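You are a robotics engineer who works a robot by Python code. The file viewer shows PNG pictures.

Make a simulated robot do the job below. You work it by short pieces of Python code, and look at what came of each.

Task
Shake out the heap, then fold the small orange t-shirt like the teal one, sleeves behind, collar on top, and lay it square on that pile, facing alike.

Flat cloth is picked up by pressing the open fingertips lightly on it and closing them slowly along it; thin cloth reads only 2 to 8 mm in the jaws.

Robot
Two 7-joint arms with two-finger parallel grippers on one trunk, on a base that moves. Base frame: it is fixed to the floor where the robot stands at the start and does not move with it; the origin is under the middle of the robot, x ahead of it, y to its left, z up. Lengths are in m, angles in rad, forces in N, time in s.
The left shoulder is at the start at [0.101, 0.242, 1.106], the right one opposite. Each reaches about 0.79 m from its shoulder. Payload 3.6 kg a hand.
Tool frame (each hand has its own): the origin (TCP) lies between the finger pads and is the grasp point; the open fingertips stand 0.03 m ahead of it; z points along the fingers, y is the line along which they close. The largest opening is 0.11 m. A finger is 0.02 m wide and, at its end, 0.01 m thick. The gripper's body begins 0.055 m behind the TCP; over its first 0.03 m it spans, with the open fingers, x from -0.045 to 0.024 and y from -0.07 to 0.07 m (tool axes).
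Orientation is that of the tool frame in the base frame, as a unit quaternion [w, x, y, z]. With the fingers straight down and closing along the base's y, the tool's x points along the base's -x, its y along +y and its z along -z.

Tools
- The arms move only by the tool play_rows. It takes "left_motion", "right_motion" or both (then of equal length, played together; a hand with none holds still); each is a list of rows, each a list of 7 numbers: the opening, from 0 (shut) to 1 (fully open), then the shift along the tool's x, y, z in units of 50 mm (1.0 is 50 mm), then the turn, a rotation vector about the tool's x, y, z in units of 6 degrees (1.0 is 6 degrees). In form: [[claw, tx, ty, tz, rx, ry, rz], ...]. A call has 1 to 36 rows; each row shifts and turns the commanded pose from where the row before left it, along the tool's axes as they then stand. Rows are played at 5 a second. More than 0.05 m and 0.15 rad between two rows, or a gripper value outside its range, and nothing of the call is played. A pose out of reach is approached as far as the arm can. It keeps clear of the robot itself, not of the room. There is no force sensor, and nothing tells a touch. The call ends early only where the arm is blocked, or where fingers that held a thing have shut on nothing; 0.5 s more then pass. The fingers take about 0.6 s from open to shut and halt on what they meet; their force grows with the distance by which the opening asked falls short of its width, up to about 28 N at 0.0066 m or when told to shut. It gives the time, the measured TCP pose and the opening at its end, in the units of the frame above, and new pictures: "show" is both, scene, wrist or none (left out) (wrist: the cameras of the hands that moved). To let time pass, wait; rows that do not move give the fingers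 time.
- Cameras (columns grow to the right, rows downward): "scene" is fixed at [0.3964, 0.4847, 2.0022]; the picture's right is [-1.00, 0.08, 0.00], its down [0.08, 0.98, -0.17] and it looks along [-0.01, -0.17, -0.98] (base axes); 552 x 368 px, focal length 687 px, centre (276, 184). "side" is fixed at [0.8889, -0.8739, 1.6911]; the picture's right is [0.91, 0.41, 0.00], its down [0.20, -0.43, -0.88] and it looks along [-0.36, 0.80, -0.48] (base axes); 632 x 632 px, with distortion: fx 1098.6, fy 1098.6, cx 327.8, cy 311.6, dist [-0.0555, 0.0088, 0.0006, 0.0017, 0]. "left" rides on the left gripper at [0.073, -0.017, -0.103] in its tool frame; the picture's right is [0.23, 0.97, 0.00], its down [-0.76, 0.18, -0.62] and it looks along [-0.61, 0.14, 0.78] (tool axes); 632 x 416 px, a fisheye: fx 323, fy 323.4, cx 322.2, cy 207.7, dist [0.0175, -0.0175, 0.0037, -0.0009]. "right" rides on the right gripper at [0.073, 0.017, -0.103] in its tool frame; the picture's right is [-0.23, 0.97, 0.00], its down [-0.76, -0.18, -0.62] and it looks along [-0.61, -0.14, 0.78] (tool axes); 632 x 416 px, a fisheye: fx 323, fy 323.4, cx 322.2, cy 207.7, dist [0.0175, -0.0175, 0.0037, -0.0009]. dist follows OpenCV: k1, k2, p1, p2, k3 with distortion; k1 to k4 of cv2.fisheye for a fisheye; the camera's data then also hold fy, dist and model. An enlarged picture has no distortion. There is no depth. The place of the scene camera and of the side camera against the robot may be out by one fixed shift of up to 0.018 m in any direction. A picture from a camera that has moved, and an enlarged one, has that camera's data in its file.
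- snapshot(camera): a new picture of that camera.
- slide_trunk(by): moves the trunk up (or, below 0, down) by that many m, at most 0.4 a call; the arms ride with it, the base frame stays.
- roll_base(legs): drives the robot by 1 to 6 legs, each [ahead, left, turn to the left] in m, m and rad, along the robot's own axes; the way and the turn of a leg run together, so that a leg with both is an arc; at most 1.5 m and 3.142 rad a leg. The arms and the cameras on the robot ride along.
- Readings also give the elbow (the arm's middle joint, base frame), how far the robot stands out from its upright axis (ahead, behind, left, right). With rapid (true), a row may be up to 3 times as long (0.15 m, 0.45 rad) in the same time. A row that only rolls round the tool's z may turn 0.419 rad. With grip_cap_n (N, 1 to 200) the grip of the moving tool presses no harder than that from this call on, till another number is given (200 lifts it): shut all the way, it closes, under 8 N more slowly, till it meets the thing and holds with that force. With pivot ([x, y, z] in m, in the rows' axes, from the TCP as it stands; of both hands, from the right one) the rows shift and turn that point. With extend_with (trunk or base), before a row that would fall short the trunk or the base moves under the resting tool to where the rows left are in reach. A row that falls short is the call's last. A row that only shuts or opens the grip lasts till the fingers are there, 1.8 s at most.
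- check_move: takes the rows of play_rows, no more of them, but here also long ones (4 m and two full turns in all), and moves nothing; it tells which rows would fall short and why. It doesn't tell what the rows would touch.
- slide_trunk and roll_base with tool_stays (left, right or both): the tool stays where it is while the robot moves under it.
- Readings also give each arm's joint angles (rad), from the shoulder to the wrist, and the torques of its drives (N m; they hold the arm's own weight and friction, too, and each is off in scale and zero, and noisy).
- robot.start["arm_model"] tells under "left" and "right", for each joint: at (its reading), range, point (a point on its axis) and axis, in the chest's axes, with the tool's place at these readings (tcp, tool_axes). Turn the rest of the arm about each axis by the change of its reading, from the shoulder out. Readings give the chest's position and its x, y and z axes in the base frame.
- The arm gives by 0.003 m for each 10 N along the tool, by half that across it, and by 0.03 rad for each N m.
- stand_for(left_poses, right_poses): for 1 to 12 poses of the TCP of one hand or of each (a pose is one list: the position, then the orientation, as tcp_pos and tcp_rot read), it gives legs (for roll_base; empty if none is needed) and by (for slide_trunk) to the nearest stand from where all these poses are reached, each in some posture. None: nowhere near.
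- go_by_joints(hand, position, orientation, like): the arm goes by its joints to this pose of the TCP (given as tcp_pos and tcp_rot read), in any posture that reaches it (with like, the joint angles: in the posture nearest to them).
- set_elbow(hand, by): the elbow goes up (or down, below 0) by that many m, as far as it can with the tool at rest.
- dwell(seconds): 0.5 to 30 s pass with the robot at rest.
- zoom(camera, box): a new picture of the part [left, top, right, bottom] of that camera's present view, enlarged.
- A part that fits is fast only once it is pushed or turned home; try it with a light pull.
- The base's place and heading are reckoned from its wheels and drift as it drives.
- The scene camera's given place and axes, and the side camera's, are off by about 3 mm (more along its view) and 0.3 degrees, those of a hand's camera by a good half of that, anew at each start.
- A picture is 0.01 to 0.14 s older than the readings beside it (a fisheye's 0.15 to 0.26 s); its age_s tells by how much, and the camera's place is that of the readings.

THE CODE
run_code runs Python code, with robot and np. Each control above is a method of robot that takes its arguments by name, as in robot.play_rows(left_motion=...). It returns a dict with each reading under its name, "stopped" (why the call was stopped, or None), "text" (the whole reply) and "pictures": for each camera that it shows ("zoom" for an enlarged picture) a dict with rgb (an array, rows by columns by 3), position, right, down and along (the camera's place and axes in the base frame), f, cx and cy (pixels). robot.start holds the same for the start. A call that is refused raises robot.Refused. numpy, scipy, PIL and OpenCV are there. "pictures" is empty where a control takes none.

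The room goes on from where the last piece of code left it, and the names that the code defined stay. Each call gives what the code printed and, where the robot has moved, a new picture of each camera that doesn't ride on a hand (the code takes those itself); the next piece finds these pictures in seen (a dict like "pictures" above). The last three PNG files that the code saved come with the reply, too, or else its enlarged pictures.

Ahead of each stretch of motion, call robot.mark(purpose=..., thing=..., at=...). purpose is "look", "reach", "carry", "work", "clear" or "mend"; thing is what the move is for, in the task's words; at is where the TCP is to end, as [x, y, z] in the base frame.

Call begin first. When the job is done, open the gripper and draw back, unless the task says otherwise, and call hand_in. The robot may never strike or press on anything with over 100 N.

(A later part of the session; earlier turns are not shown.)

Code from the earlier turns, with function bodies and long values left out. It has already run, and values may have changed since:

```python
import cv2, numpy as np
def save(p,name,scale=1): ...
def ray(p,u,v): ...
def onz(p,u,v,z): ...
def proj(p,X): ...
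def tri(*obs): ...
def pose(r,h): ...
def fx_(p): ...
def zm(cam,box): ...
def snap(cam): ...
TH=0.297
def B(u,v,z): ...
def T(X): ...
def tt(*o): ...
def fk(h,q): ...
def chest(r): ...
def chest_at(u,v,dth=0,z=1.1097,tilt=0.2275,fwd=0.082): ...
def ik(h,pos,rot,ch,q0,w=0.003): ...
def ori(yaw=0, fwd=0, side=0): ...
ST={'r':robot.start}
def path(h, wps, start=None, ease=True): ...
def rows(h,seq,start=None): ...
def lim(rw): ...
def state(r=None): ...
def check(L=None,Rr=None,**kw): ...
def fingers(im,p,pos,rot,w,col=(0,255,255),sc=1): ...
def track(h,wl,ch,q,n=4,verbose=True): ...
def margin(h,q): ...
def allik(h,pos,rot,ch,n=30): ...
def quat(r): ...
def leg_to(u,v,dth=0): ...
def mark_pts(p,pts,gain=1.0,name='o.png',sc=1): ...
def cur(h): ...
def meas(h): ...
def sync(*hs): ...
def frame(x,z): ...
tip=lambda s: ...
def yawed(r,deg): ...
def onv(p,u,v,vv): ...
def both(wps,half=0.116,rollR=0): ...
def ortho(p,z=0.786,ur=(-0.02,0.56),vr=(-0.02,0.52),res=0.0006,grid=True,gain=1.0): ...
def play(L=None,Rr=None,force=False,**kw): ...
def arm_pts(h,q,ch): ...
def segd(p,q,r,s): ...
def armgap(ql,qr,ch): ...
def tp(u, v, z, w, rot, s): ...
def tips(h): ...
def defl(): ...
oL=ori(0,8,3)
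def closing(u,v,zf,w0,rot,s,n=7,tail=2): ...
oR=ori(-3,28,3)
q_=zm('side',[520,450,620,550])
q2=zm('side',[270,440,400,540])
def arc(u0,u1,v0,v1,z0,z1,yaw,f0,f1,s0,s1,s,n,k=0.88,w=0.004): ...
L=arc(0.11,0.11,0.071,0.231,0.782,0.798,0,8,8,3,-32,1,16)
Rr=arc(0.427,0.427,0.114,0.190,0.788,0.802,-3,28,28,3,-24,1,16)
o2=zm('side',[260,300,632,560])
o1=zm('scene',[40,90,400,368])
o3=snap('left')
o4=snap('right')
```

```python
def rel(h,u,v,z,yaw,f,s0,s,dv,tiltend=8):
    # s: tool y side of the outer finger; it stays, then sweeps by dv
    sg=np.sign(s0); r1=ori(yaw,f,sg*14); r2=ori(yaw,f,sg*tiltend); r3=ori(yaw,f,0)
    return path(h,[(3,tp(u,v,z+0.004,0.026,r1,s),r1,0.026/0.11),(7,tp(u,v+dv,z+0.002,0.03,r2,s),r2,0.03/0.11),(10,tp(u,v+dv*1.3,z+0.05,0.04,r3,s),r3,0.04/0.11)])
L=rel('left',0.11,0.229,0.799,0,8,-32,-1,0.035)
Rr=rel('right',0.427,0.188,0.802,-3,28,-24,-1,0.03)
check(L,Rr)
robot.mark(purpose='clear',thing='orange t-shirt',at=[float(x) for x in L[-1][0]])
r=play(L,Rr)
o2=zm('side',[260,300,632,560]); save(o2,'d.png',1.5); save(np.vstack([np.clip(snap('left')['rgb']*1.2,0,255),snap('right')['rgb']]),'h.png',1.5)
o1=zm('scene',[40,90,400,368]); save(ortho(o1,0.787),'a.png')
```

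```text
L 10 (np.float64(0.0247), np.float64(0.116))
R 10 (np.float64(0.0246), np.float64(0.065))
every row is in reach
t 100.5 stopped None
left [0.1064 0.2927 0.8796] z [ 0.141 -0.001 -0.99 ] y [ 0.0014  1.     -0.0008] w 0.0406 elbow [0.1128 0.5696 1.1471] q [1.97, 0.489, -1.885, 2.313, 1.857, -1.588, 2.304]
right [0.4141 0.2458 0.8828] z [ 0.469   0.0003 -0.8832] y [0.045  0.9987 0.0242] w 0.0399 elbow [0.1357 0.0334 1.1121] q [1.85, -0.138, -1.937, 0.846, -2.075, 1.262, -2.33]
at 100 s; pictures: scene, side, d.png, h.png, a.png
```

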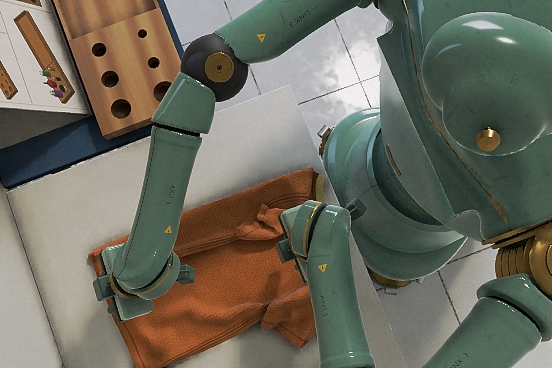

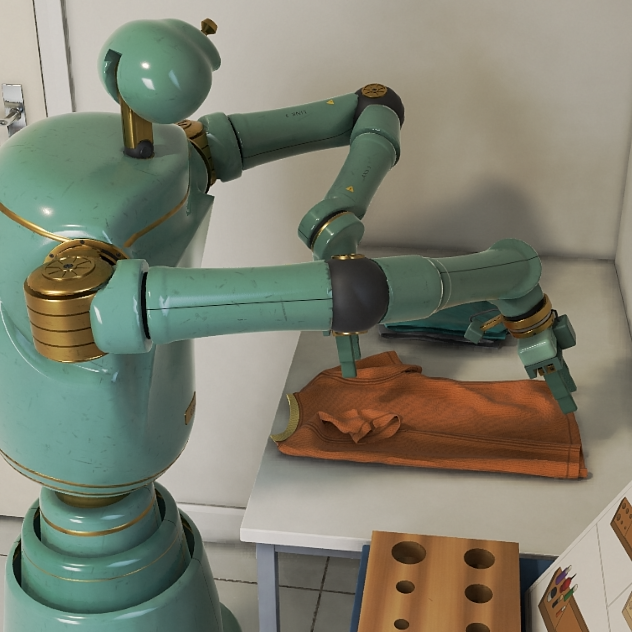

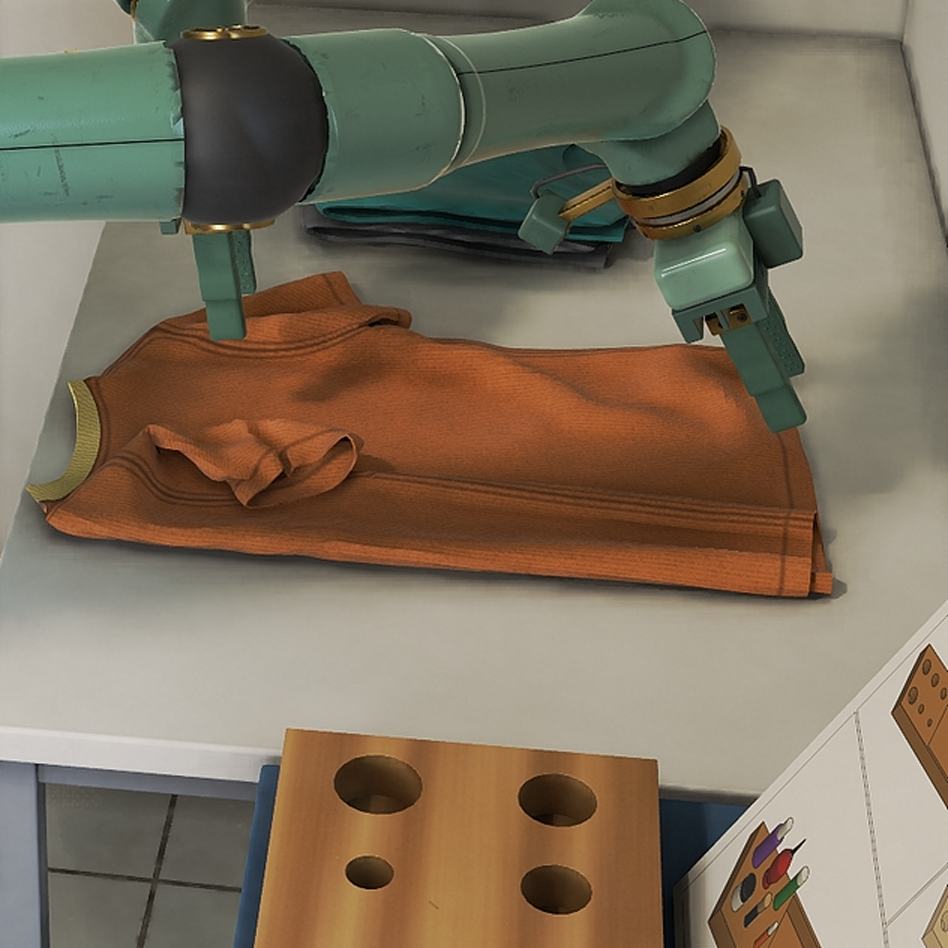

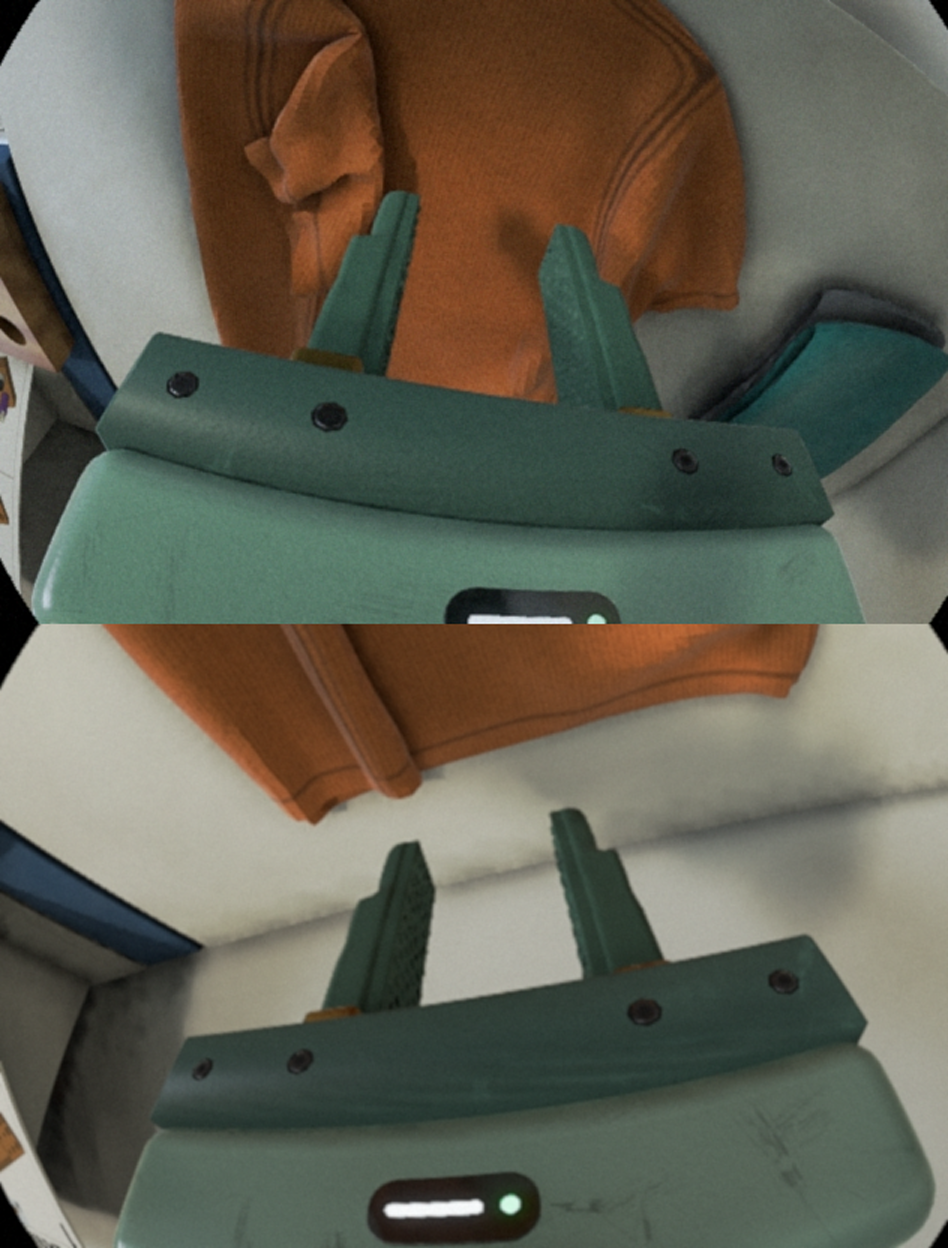

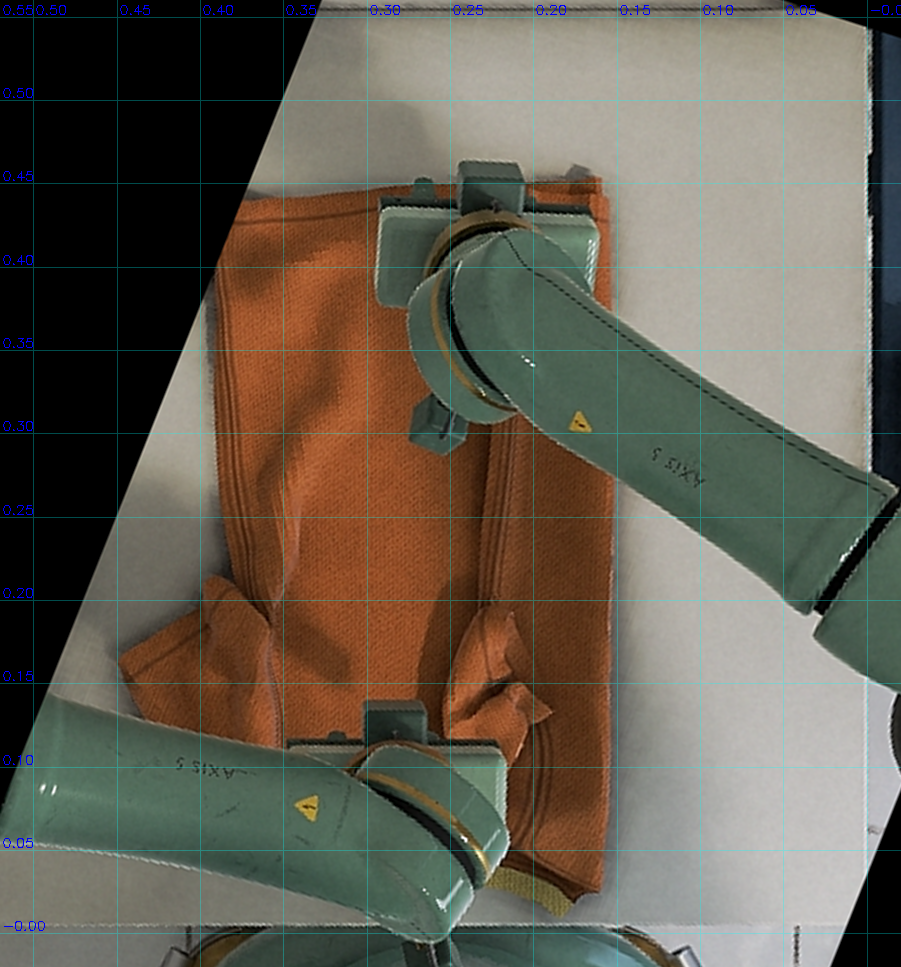

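```python
k1=zm('scene',[225,180,315,260]); k2=zm('side',[305,385,425,465]); k3=zm('left',[130,0,290,200])
save(k1,'a.png',2); save(k2,'b.png',1.5); save(np.clip(k3['rgb']*1.3,0,255),'c.png',1.5)
```

```text
at 100 s; pictures: a.png, b.png, c.png
```

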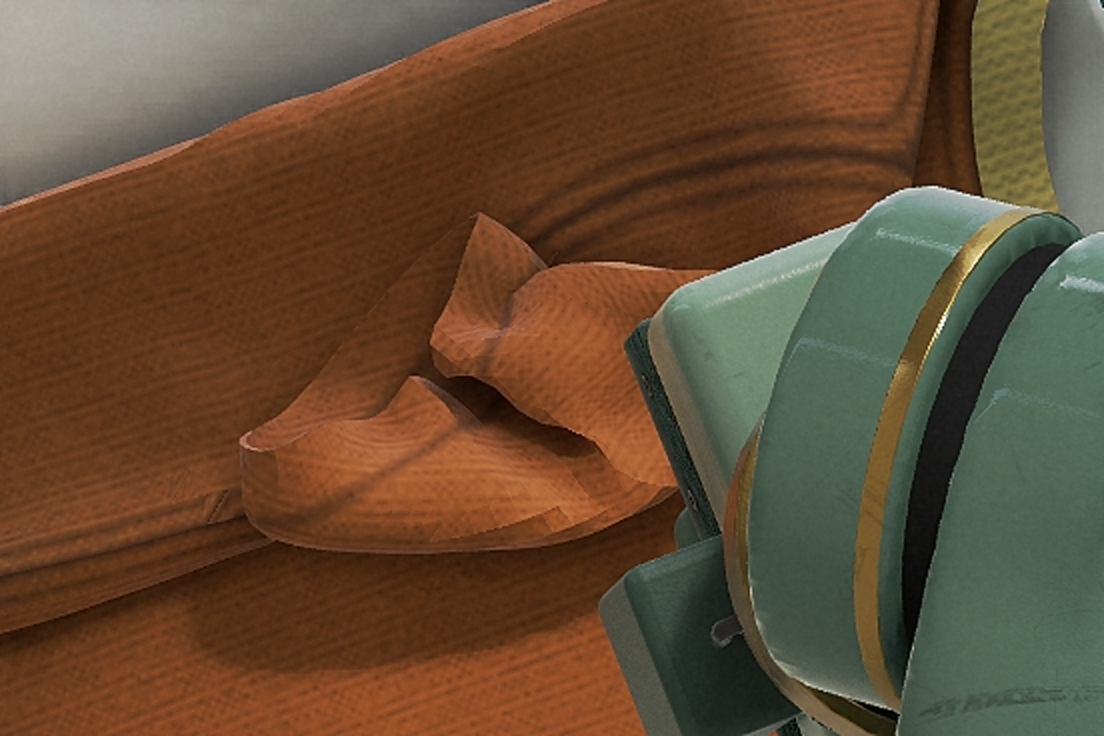

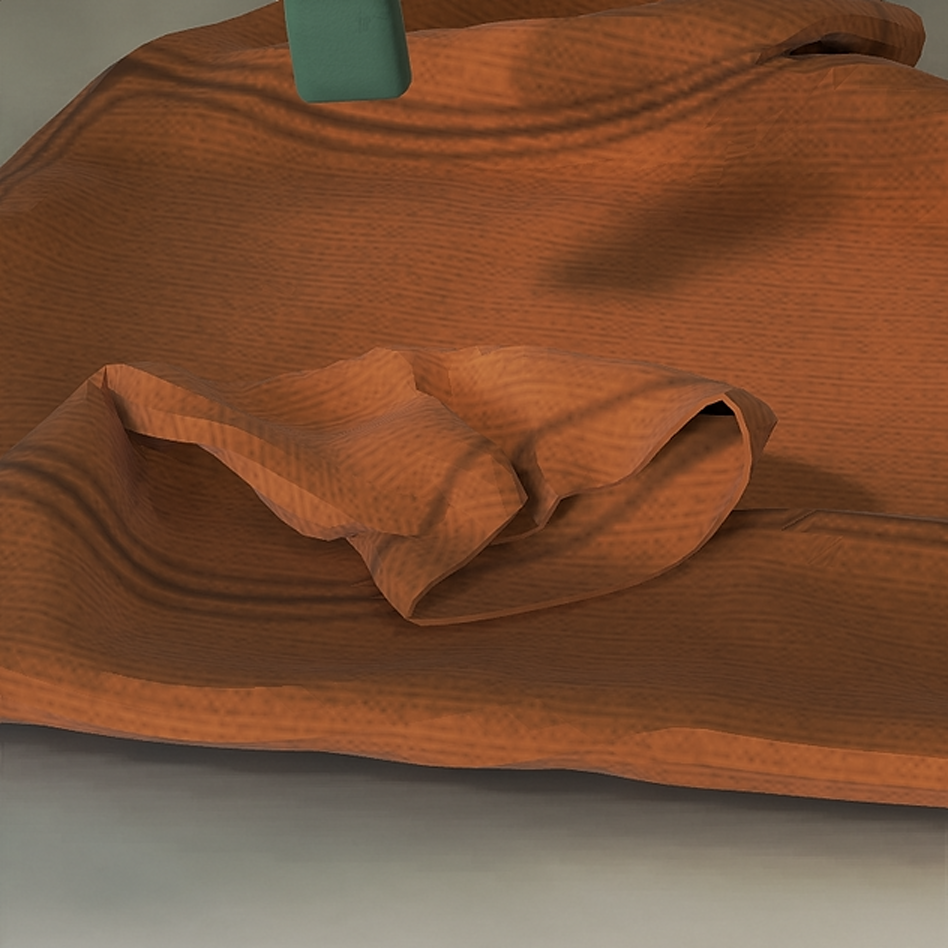

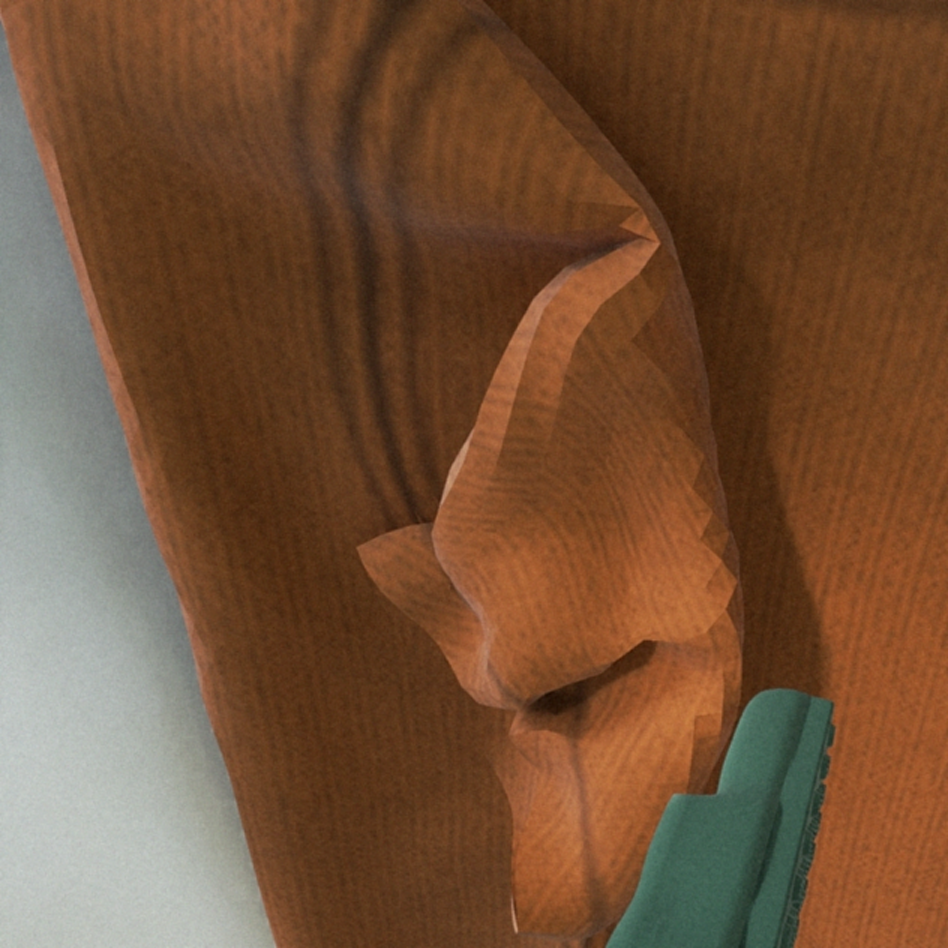

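```python
def t3(a,b,c=None):
    o=[(k1,a[0]/2,a[1]/2),(k2,b[0]/1.5,b[1]/1.5)]+([(k3,c[0]/1.5,c[1]/1.5)] if c else [])
    return tt(*o)
print('corner',t3((479,212),(410,615),(357,548)))
print('peak',t3((432,348),(527,497),(510,708)))
print('loop',t3((243,440),(725,400),(515,930)))
print('armpit',t3((220,515),(797,520)))
print('armhole',t3((700,140),(250,600),(375,420)))
print('shoulder peak',tt((k2,105/1.5,370/1.5),(k3,657/1.5,240/1.5)))
print('L+side corner',tt((k2,410/1.5,615/1.5),(k3,357/1.5,548/1.5)),tt((k2,527/1.5,497/1.5),(k3,510/1.5,708/1.5)))
```

```text
corner (array([0.1303, 0.1888, 0.7938]), [0.0031, 0.002, 0.0015])
peak (array([0.149 , 0.2134, 0.8038]), [0.0026, 0.0023, 0.0008])
loop (array([0.186 , 0.2185, 0.8237]), [0.0053, 0.0046, 0.0013])
armpit (array([0.198 , 0.2264, 0.7947]), [0.003, 0.003])
armhole (array([0.0974, 0.1936, 0.7958]), [0.0091, 0.0041, 0.0081])
shoulder peak (array([0.0673, 0.2395, 0.8078]), [0.0008, 0.0008])
L+side corner (array([0.1286, 0.188 , 0.7947]), [0.0003, 0.0003]) (array([0.1473, 0.2142, 0.8042]), [0.0007, 0.0007])
at 100 s; pictures: none, as the robot has not moved
```

```python
oL=ori(0,8,3)
L=path('left',[(5,tp(0.129,0.216,0.832,0.04,oL,1),oL,0.04/0.11),(9,tp(0.131,0.214,0.791,0.04,oL,1),oL,0.04/0.11)])
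L+=closing(0.131,0.214,lambda w:0.7885+0.052*(w+0.008),0.04,oL,1,n=6,tail=2)
robot.mark(purpose='mend',thing='orange t-shirt, right sleeve',at=[float(x) for x in L[-1][0]])
r=play(L); defl()
save(zm('side',[305,385,425,465]),'b.png'); save(np.clip(snap('left')['rgb']*1.2,0,255),'l.png',1.5)
```

```text
t 104.0 stopped None
left [0.1279 0.2091 0.82  ] z [ 0.1347  0.0502 -0.9896] y [-0.0001  0.9987  0.0507] w 0.0031 elbow [0.1407 0.469  1.1079] q [1.836, 0.155, -1.934, 1.972, 1.801, -1.564, 2.314]
right [0.4143 0.2459 0.8827] z [ 0.469   0.0003 -0.8832] y [0.045  0.9987 0.0242] w 0.0399 elbow [0.1365 0.0342 1.1121] q [1.848, -0.14, -1.937, 0.84, -2.073, 1.262, -2.334]
left meas-cmd [ 0.0011 -0.0014  0.0001] tips [array([0.123 , 0.2011, 0.7886]), array([0.123 , 0.2122, 0.7892])]
right meas-cmd [ 0.0004 -0.0011 -0.0005] tips [array([0.4192, 0.2184, 0.8513]), array([0.4213, 0.2663, 0.8525])]
at 104 s; pictures: scene, side, b.png, l.png
```

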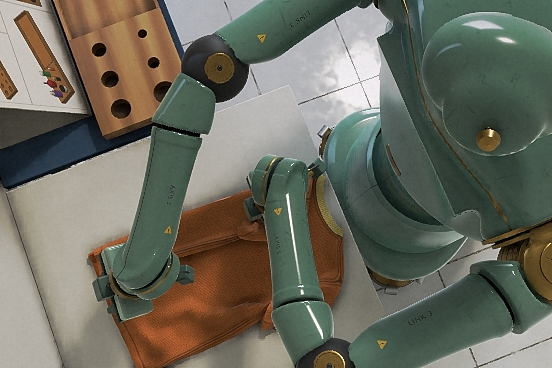

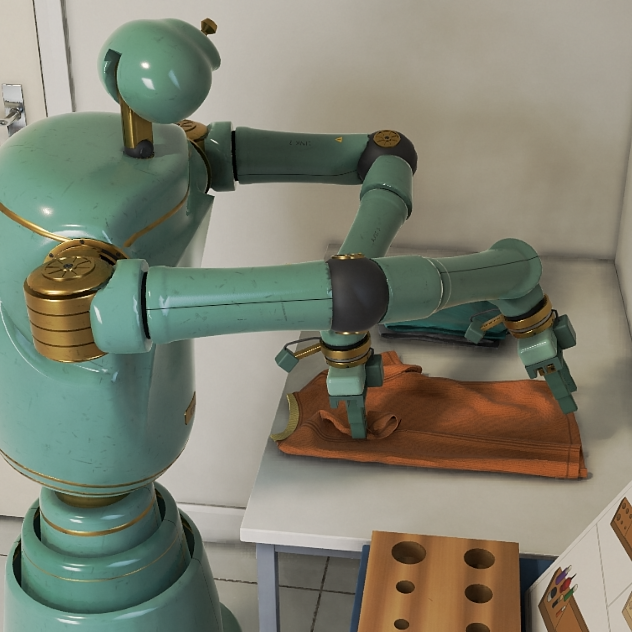

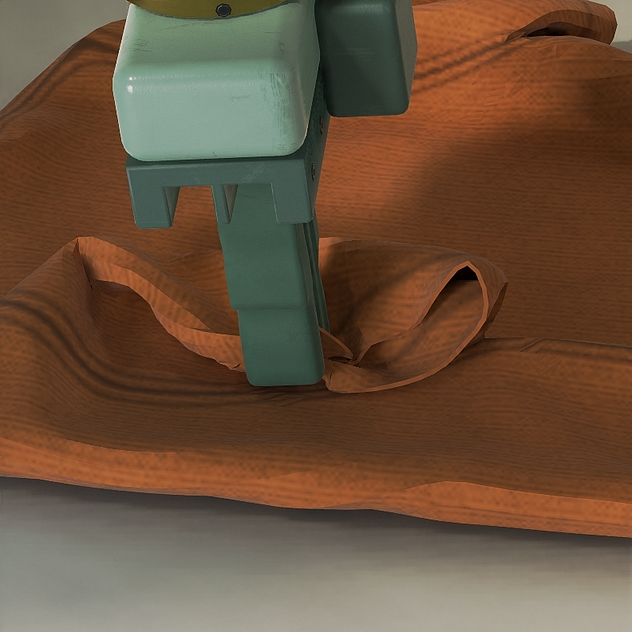

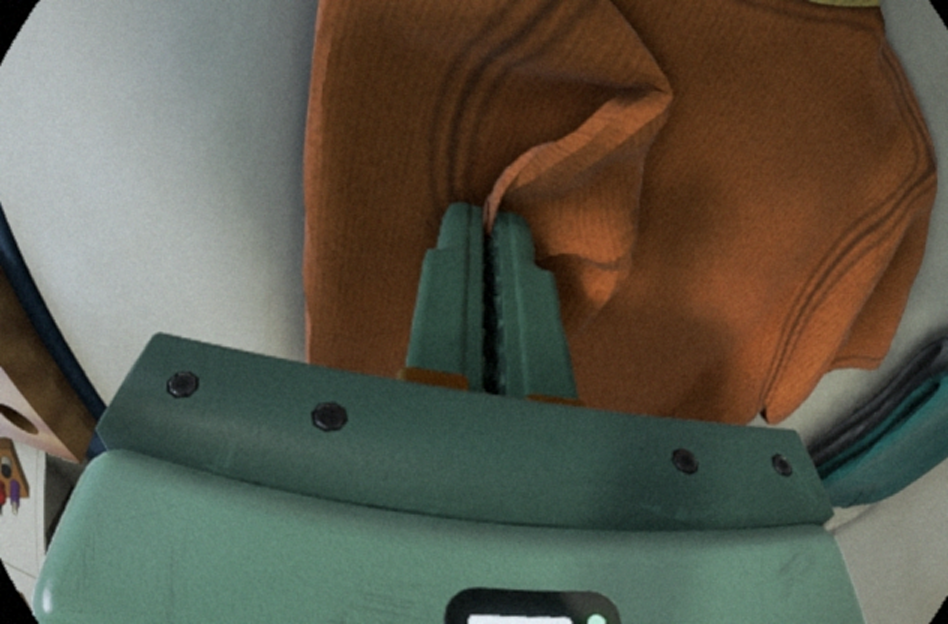

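```python
L=arc(0.131,0.128,0.213,0.284,0.789,0.797,0,8,8,3,-30,1,10,k=1.0)
r=play(L); defl()
save(zm('side',[290,360,440,470]),'b.png'); o3=snap('left'); save(np.clip(o3['rgb']*1.2,0,255),'l.png',1.5)
```

```text
t 106.5 stopped None
left [0.1243 0.2961 0.8245] z [ 0.1419 -0.4971 -0.856 ] y [ 0.0057  0.8651 -0.5015] w 0.003 elbow [0.0409 0.6679 1.0471] q [1.55, 0.876, -1.759, 2.302, 1.349, -1.016, 1.822]
right [0.4143 0.2459 0.8828] z [ 0.469   0.0003 -0.8832] y [0.045  0.9987 0.0242] w 0.0399 elbow [0.1365 0.0342 1.1121] q [1.848, -0.14, -1.937, 0.84, -2.073, 1.262, -2.334]
left meas-cmd [ 0.0005 -0.001  -0.0003] tips [array([0.1196, 0.2793, 0.7984]), array([0.1197, 0.2888, 0.7929])]
right meas-cmd [ 0.0004 -0.0011 -0.0004] tips [array([0.4192, 0.2184, 0.8514]), array([0.4213, 0.2663, 0.8526])]
at 107 s; pictures: scene, side, b.png, l.png
```

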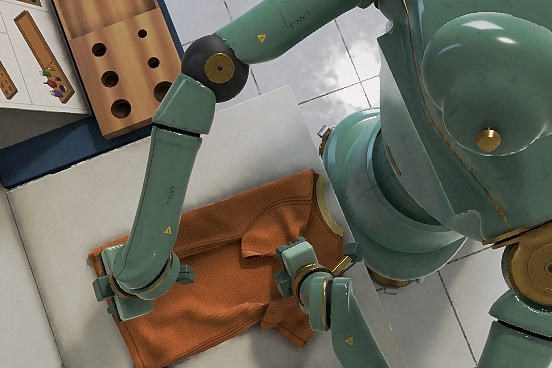

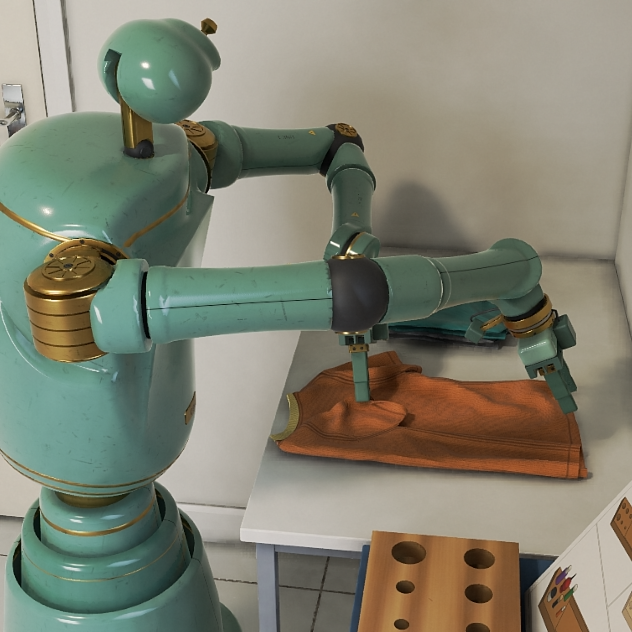

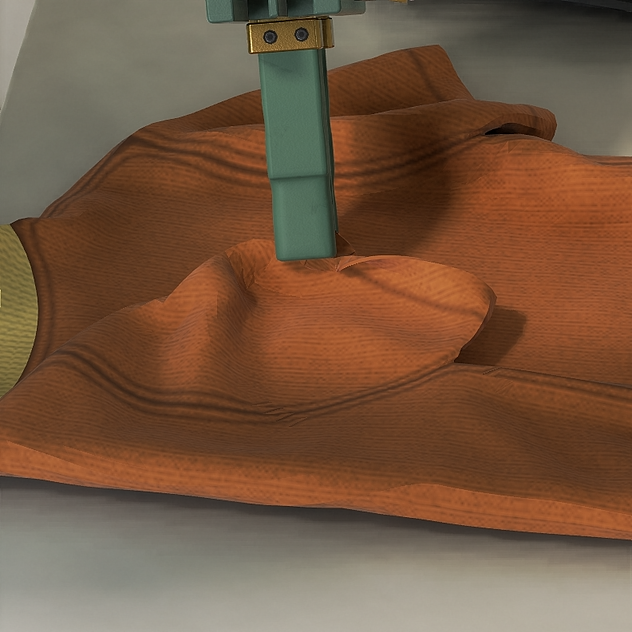

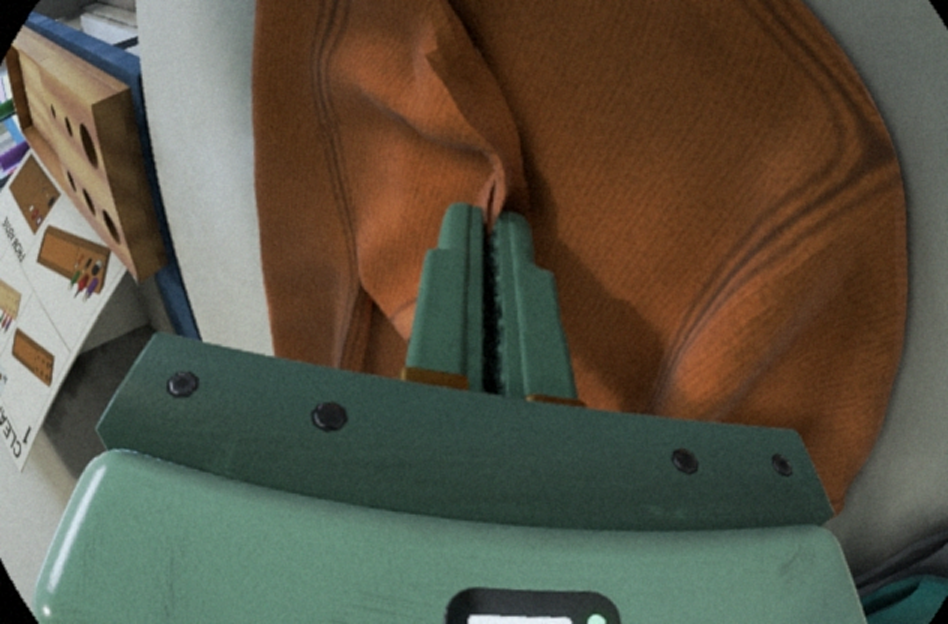

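```python
r1=ori(0,8,-28); r2=ori(0,8,-14); r3=ori(0,8,-6)
L=path('left',[(2,tp(0.133,0.291,0.797,0.004,r1,1),r1,0),(5,tp(0.133,0.288,0.801,0.024,r2,-1),r2,0.22),(8,tp(0.135,0.308,0.802,0.026,r3,-1),r3,0.24),(11,B(0.15,0.35,0.885),ori(0,10,0),0.35),(17,B(0.28,0.40,0.90),ori(0,20,-2),0.42),(25,B(0.405,0.315,0.88),ori(0,28,-3),0.42)])
p0,r0=cur('right')
Rr=path('right',[(6,p0,r0,0.36),(13,B(0.28,0.16,0.90),ori(-2,16,0),0.42),(18,B(0.17,0.20,0.90),ori(0,10,0),0.45),(25,B(0.135,0.345,0.885),ori(0,8,-2),0.45)])
check(L,Rr)
robot.mark(purpose='reach',thing='orange t-shirt, left sleeve and hem corner',at=[float(x) for x in B(0.41,0.385,0.812)])
r=play(L,Rr)
preL=snap('left'); preR=snap('right')
r=robot.roll_base(legs=[leg_to(-0.27,0.277,ST['r']['robot x, y, heading'][2]-TH)]); ST['r']=r; sync(); state()
x,y,th=r['robot x, y, heading']; print(T([x,y,0]),th,r['stands out'])
o3=snap('left'); o4=snap('right')
save(np.vstack([np.clip(o3['rgb']*1.2,0,255),o4['rgb']]),'h.png',1.5)
save(np.hstack([ortho(o4,0.787,(-0.01,0.28),(0.2,0.52),0.0004),ortho(preR,0.787,(-0.01,0.28),(0.2,0.52),0.0004)]),'a.png')
save(np.hstack([ortho(o3,0.784,(0.33,0.55),(0.14,0.46),0.0004),ortho(preL,0.784,(0.33,0.55),(0.14,0.46),0.0004)]),'b.png')
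```

```text
L 25 (np.float64(0.0277), np.float64(0.081))
R 25 (np.float64(0.0307), np.float64(0.03))
every row is in reach
t 112.0 stopped None
left [0.4063 0.3136 0.8795] z [ 0.466  -0.0455 -0.8836] y [ 0.0013  0.9987 -0.0507] w 0.0449 elbow [0.1278 0.5366 1.09  ] q [1.761, 0.384, -1.7, 1.34, 1.538, -1.323, 1.456]
right [0.1354 0.3438 0.8846] z [ 0.1381 -0.0344 -0.9898] y [-0.0025  0.9994 -0.0351] w 0.0489 elbow [0.1225 0.0709 1.1469] q [1.965, -0.258, -1.822, 1.508, -2.0, 1.611, -1.868]
t 113.4 stopped None
left [0.4052 0.3913 0.8799] z [ 0.4674 -0.0476 -0.8827] y [ 0.0019  0.9986 -0.0529] w 0.0449 elbow [0.127  0.6154 1.0909] q [1.761, 0.386, -1.7, 1.342, 1.536, -1.321, 1.456]
right [0.1347 0.4214 0.8847] z [ 0.1404 -0.0327 -0.9896] y [-0.0026  0.9994 -0.0334] w 0.0489 elbow [0.1218 0.1476 1.147 ] q [1.965, -0.257, -1.82, 1.508, -2.002, 1.611, -1.868]
[-0.2713  0.2823  0.    ] 0.302 [0.7, 0.31, 0.4, 0.31]
at 113 s; pictures: scene, side, h.png, a.png, b.png
```

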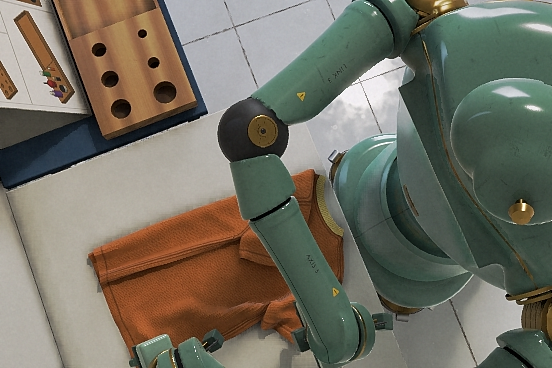

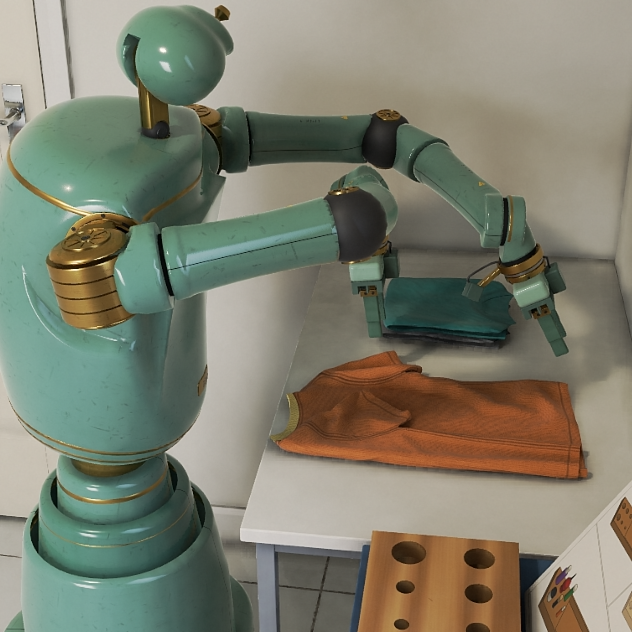

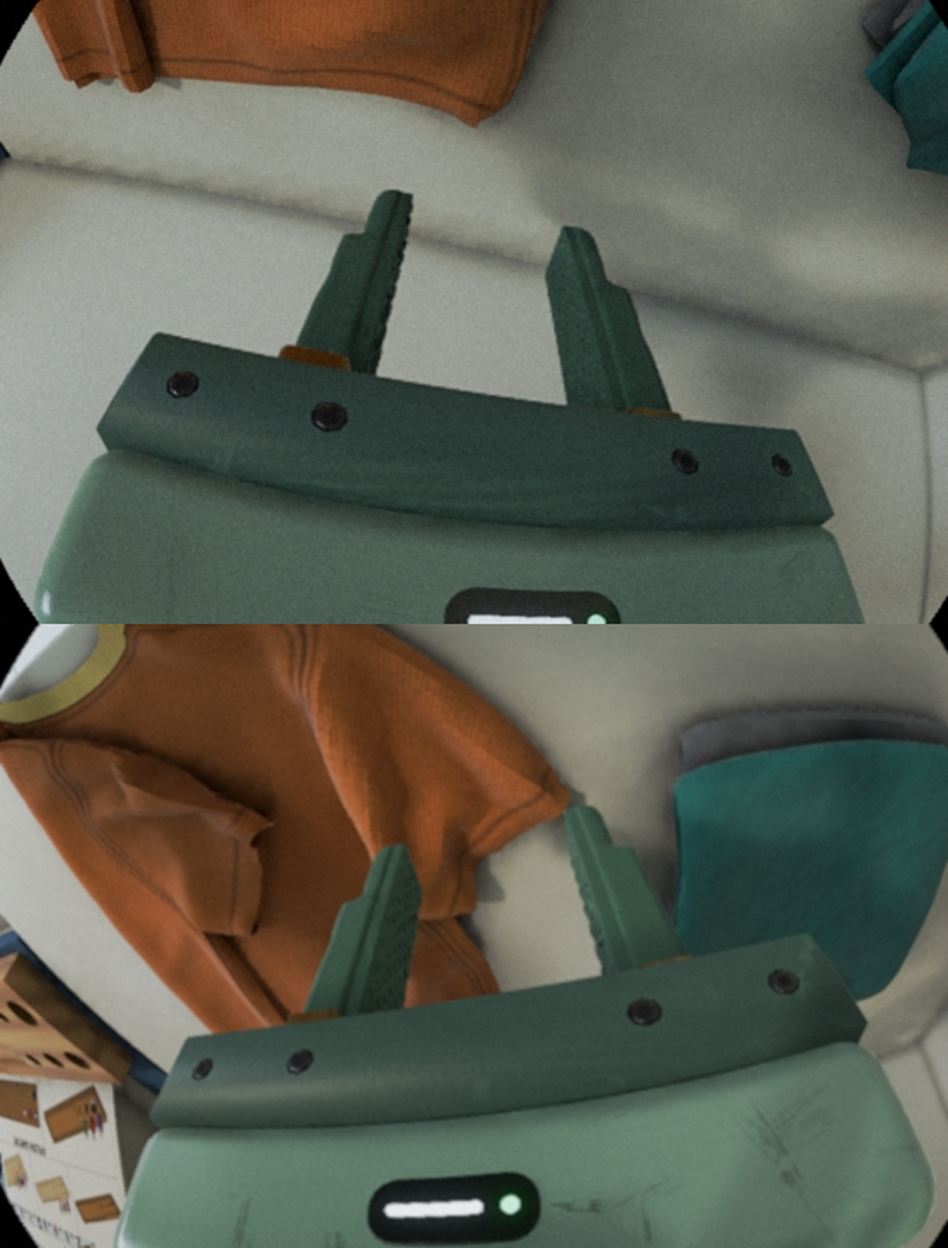

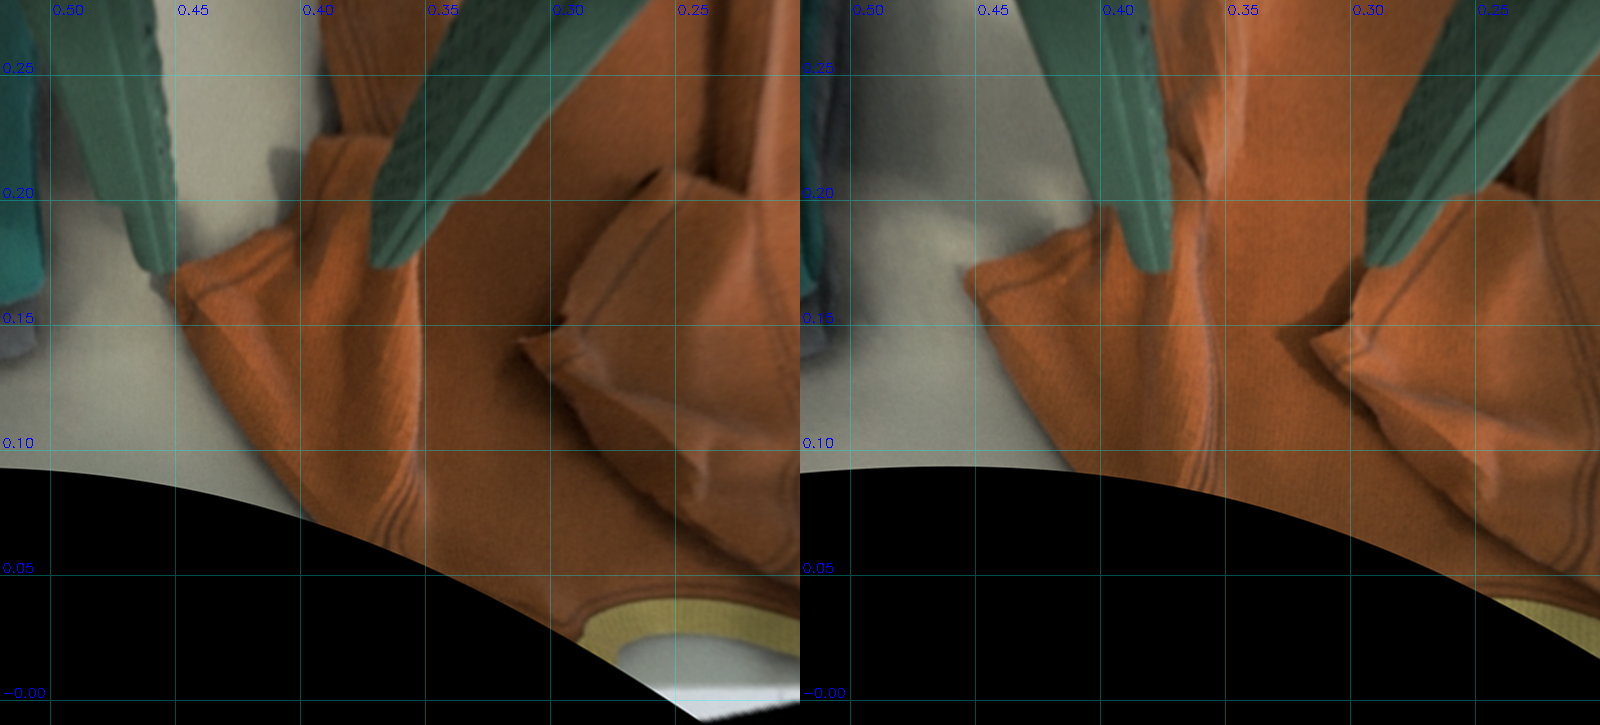

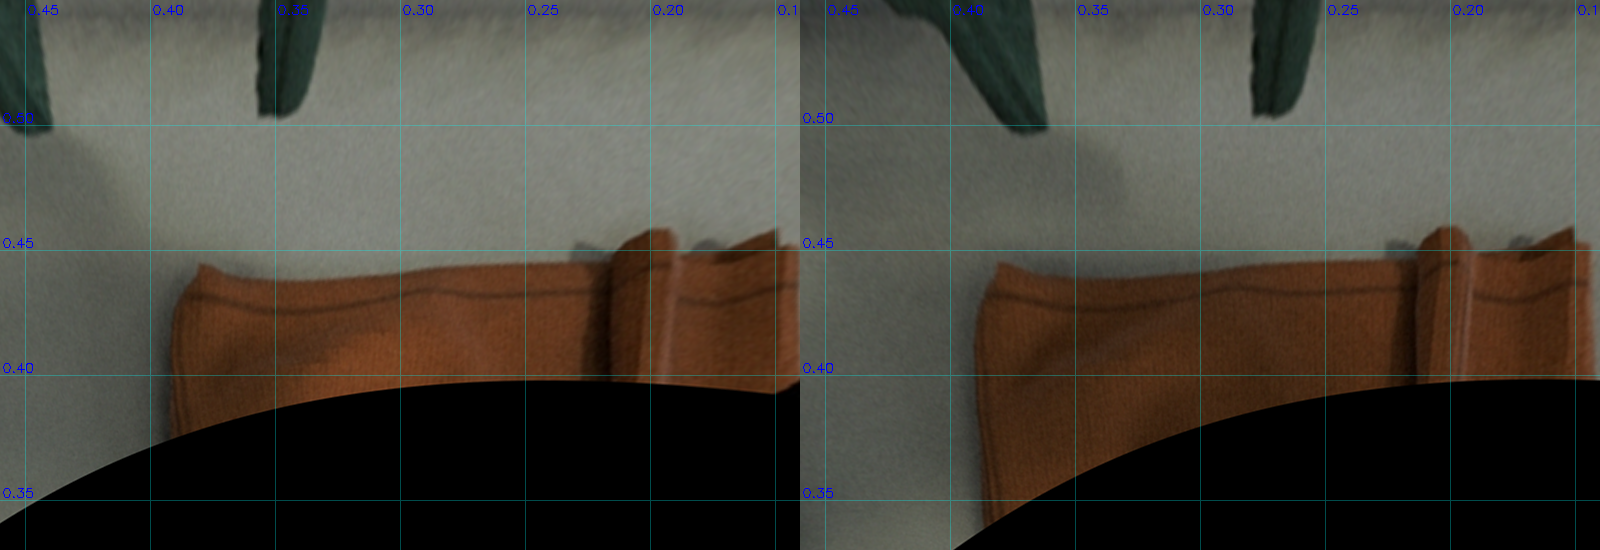

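```python
oL=ori(0,28,-3); oR=ori(0,8,-3)
L=path('left',[(2,tp(0.413,0.36,0.83,0.045,oL,-1),oL,0.045/0.11),(5,tp(0.412,0.359,0.783,0.045,oL,-1),oL,0.045/0.11)])
Rr=path('right',[(2,tp(0.14,0.412,0.835,0.045,oR,-1),oR,0.045/0.11),(5,tp(0.142,0.416,0.7865,0.045,oR,-1),oR,0.045/0.11)])
r=play(L,Rr); defl()
q_=zm('side',[520,330,620,430]); q2=zm('side',[330,310,430,410])
save(np.hstack([q2['rgb'],q_['rgb']]),'c.png'); save(np.vstack([np.clip(snap('left')['rgb']*1.2,0,255),snap('right')['rgb']]),'h.png',1.5)
```

```text
t 115.0 stopped None
left [0.398  0.3818 0.8135] z [ 0.4675 -0.0481 -0.8827] y [ 0.0038  0.9986 -0.0524] w 0.0449 elbow [0.1264 0.603  1.0532] q [1.639, 0.351, -1.726, 1.299, 1.389, -1.22, 1.477]
right [0.1377 0.4389 0.8176] z [ 0.1399 -0.0491 -0.9889] y [ 0.0025  0.9988 -0.0492] w 0.0446 elbow [0.1126 0.1755 1.103 ] q [1.826, -0.36, -1.932, 1.344, -2.042, 1.525, -1.862]
left meas-cmd [ 0.     -0.0011  0.001 ] tips [array([0.4039, 0.3577, 0.784 ]), array([0.4041, 0.4106, 0.7812])]
right meas-cmd [-0.0002 -0.0012  0.0014] tips [array([0.1329, 0.4151, 0.7878]), array([0.133 , 0.4676, 0.7852])]
at 115 s; pictures: scene, side, c.png, h.png
```

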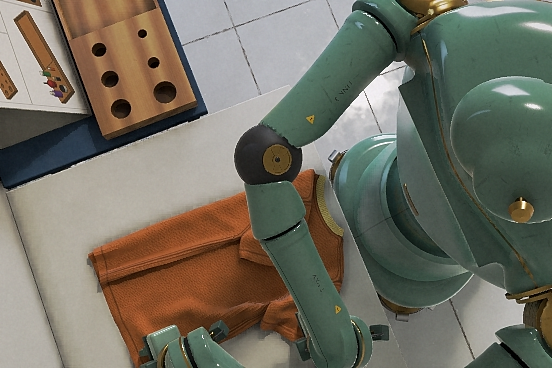

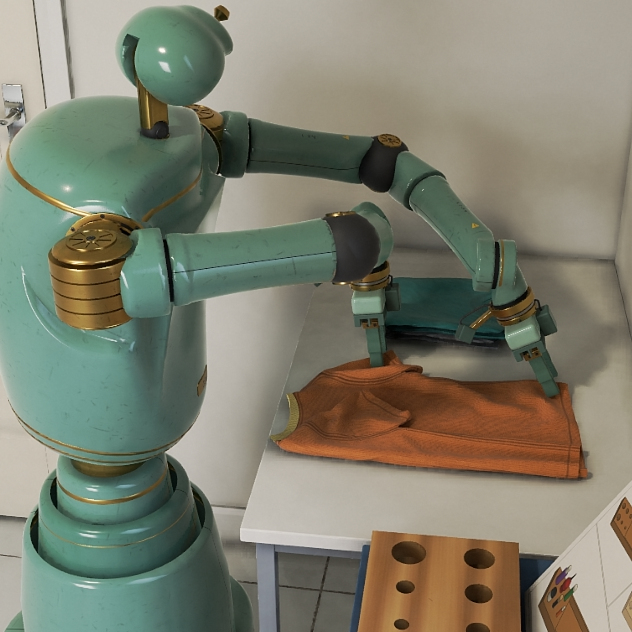

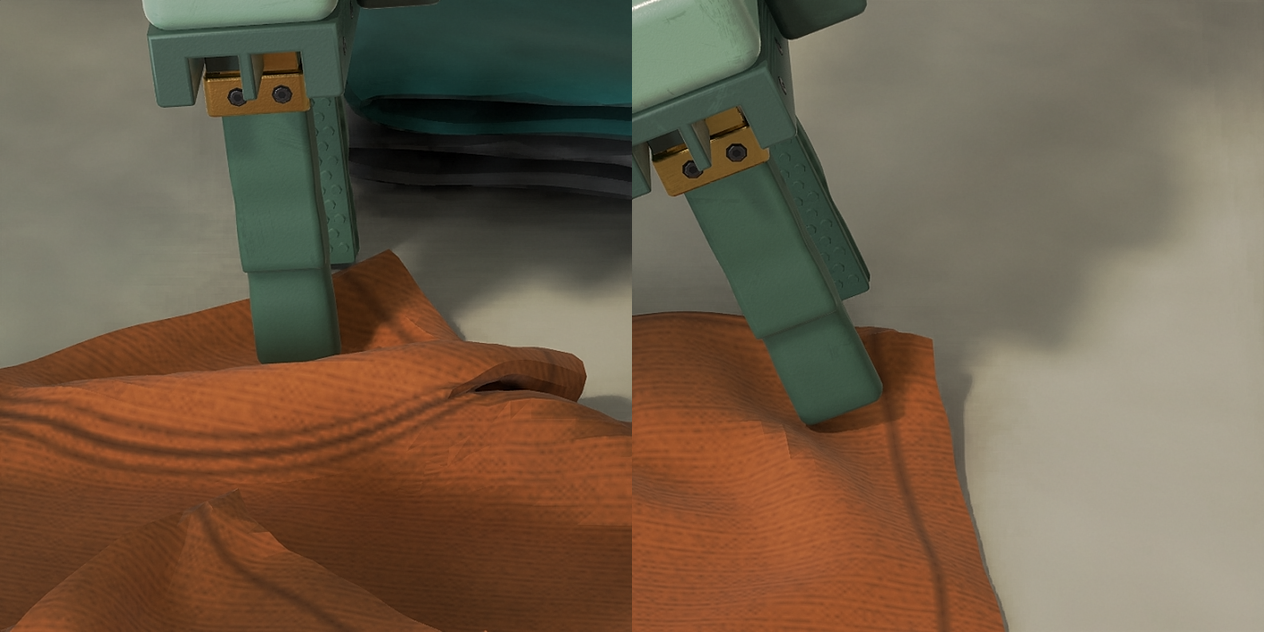

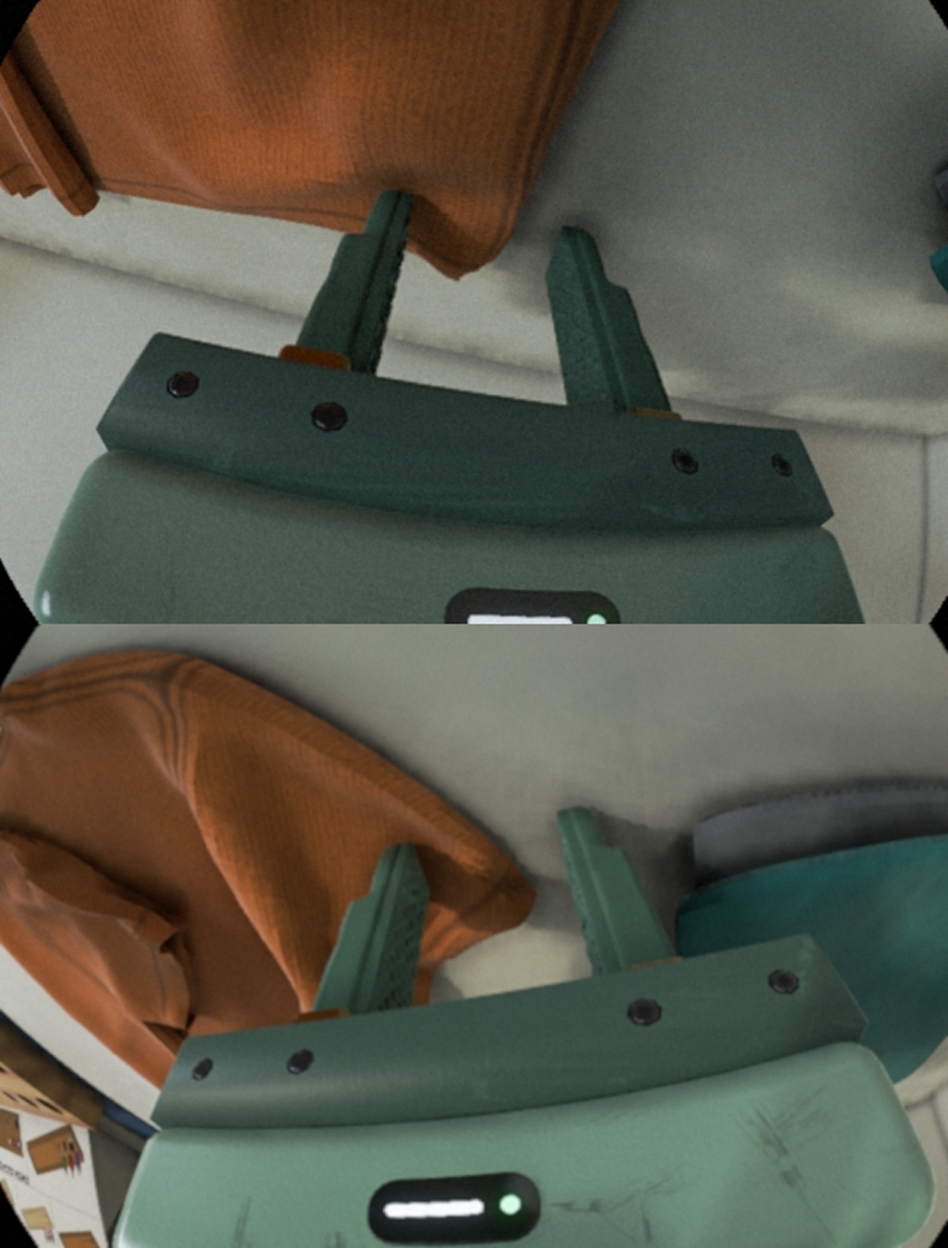

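```python
L=closing(0.412,0.359,lambda w:0.7795+0.052*(w+0.008),0.045,oL,-1,n=6)
Rr=closing(0.142,0.416,lambda w:0.7835+0.052*(w+0.008),0.045,oR,-1,n=6)
robot.mark(purpose='work',thing='orange t-shirt, left side fold',at=[float(x) for x in B(0.40,0.268,0.825)])
r=play(L,Rr); defl()
save(np.vstack([np.clip(snap('left')['rgb']*1.2,0,255),snap('right')['rgb']]),'g.png',1.2)
if r['left_gripper_width']>0.0018 and r['right_gripper_width']>0.0018:
    L=arc(0.412,0.416,0.359,0.277,0.782,0.797,0,28,28,-3,24,-1,16)
    Rr=arc(0.142,0.130,0.416,0.220,0.786,0.808,0,8,8,-3,32,-1,16)
    r=play(L,Rr); defl()
    o2=zm('side',[260,300,632,560]); save(o2,'d.png',1.5); o3=snap('left'); o4=snap('right'); save(np.vstack([np.clip(o3['rgb']*1.2,0,255),o4['rgb']]),'h.png',1.5)
```

```text
t 117.3 stopped None
left [0.3979 0.3622 0.8113] z [ 0.4674 -0.0476 -0.8827] y [ 0.0019  0.9986 -0.0529] w 0.0029 elbow [0.1296 0.5863 1.05  ] q [1.632, 0.295, -1.723, 1.258, 1.389, -1.232, 1.494]
right [0.1372 0.4204 0.8177] z [ 0.1354 -0.0523 -0.9894] y [ 0.0006  0.9986 -0.0527] w 0.0025 elbow [0.1202 0.1594 1.107 ] q [1.84, -0.302, -1.937, 1.429, -2.049, 1.515, -1.831]
left meas-cmd [-0.     -0.0002  0.0006] tips [array([0.404 , 0.3591, 0.7807]), array([0.404 , 0.37  , 0.7801])]
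right meas-cmd [-0.0006  0.0008  0.0028] tips [array([0.1324, 0.4175, 0.7869]), array([0.1324, 0.428 , 0.7863])]
t 121.7 stopped None
left [0.4016 0.2676 0.8255] z [ 0.4692  0.3564 -0.808 ] y [0.0021 0.9145 0.4046] w 0.0029 elbow [0.1098 0.3949 1.0479] q [1.63, -0.335, -1.854, 0.532, 1.508, -1.595, 1.398]
right [0.1255 0.2058 0.8352] z [ 0.1425  0.5261 -0.8384] y [0.0006 0.847  0.5316] w 0.0025 elbow [ 0.0583 -0.173   1.0602] q [1.639, 0.838, -1.824, 2.311, -2.323, 0.953, -1.747]
left meas-cmd [-0.0003 -0.0004 -0.0004] tips [array([0.4077, 0.2714, 0.7936]), array([0.4077, 0.2814, 0.798 ])]
right meas-cmd [-0.0003 -0.0001 -0.0001] tips [array([0.1209, 0.2145, 0.804 ]), array([0.1209, 0.2233, 0.8096])]
at 123 s; pictures: scene, side, g.png, d.png, h.png
```

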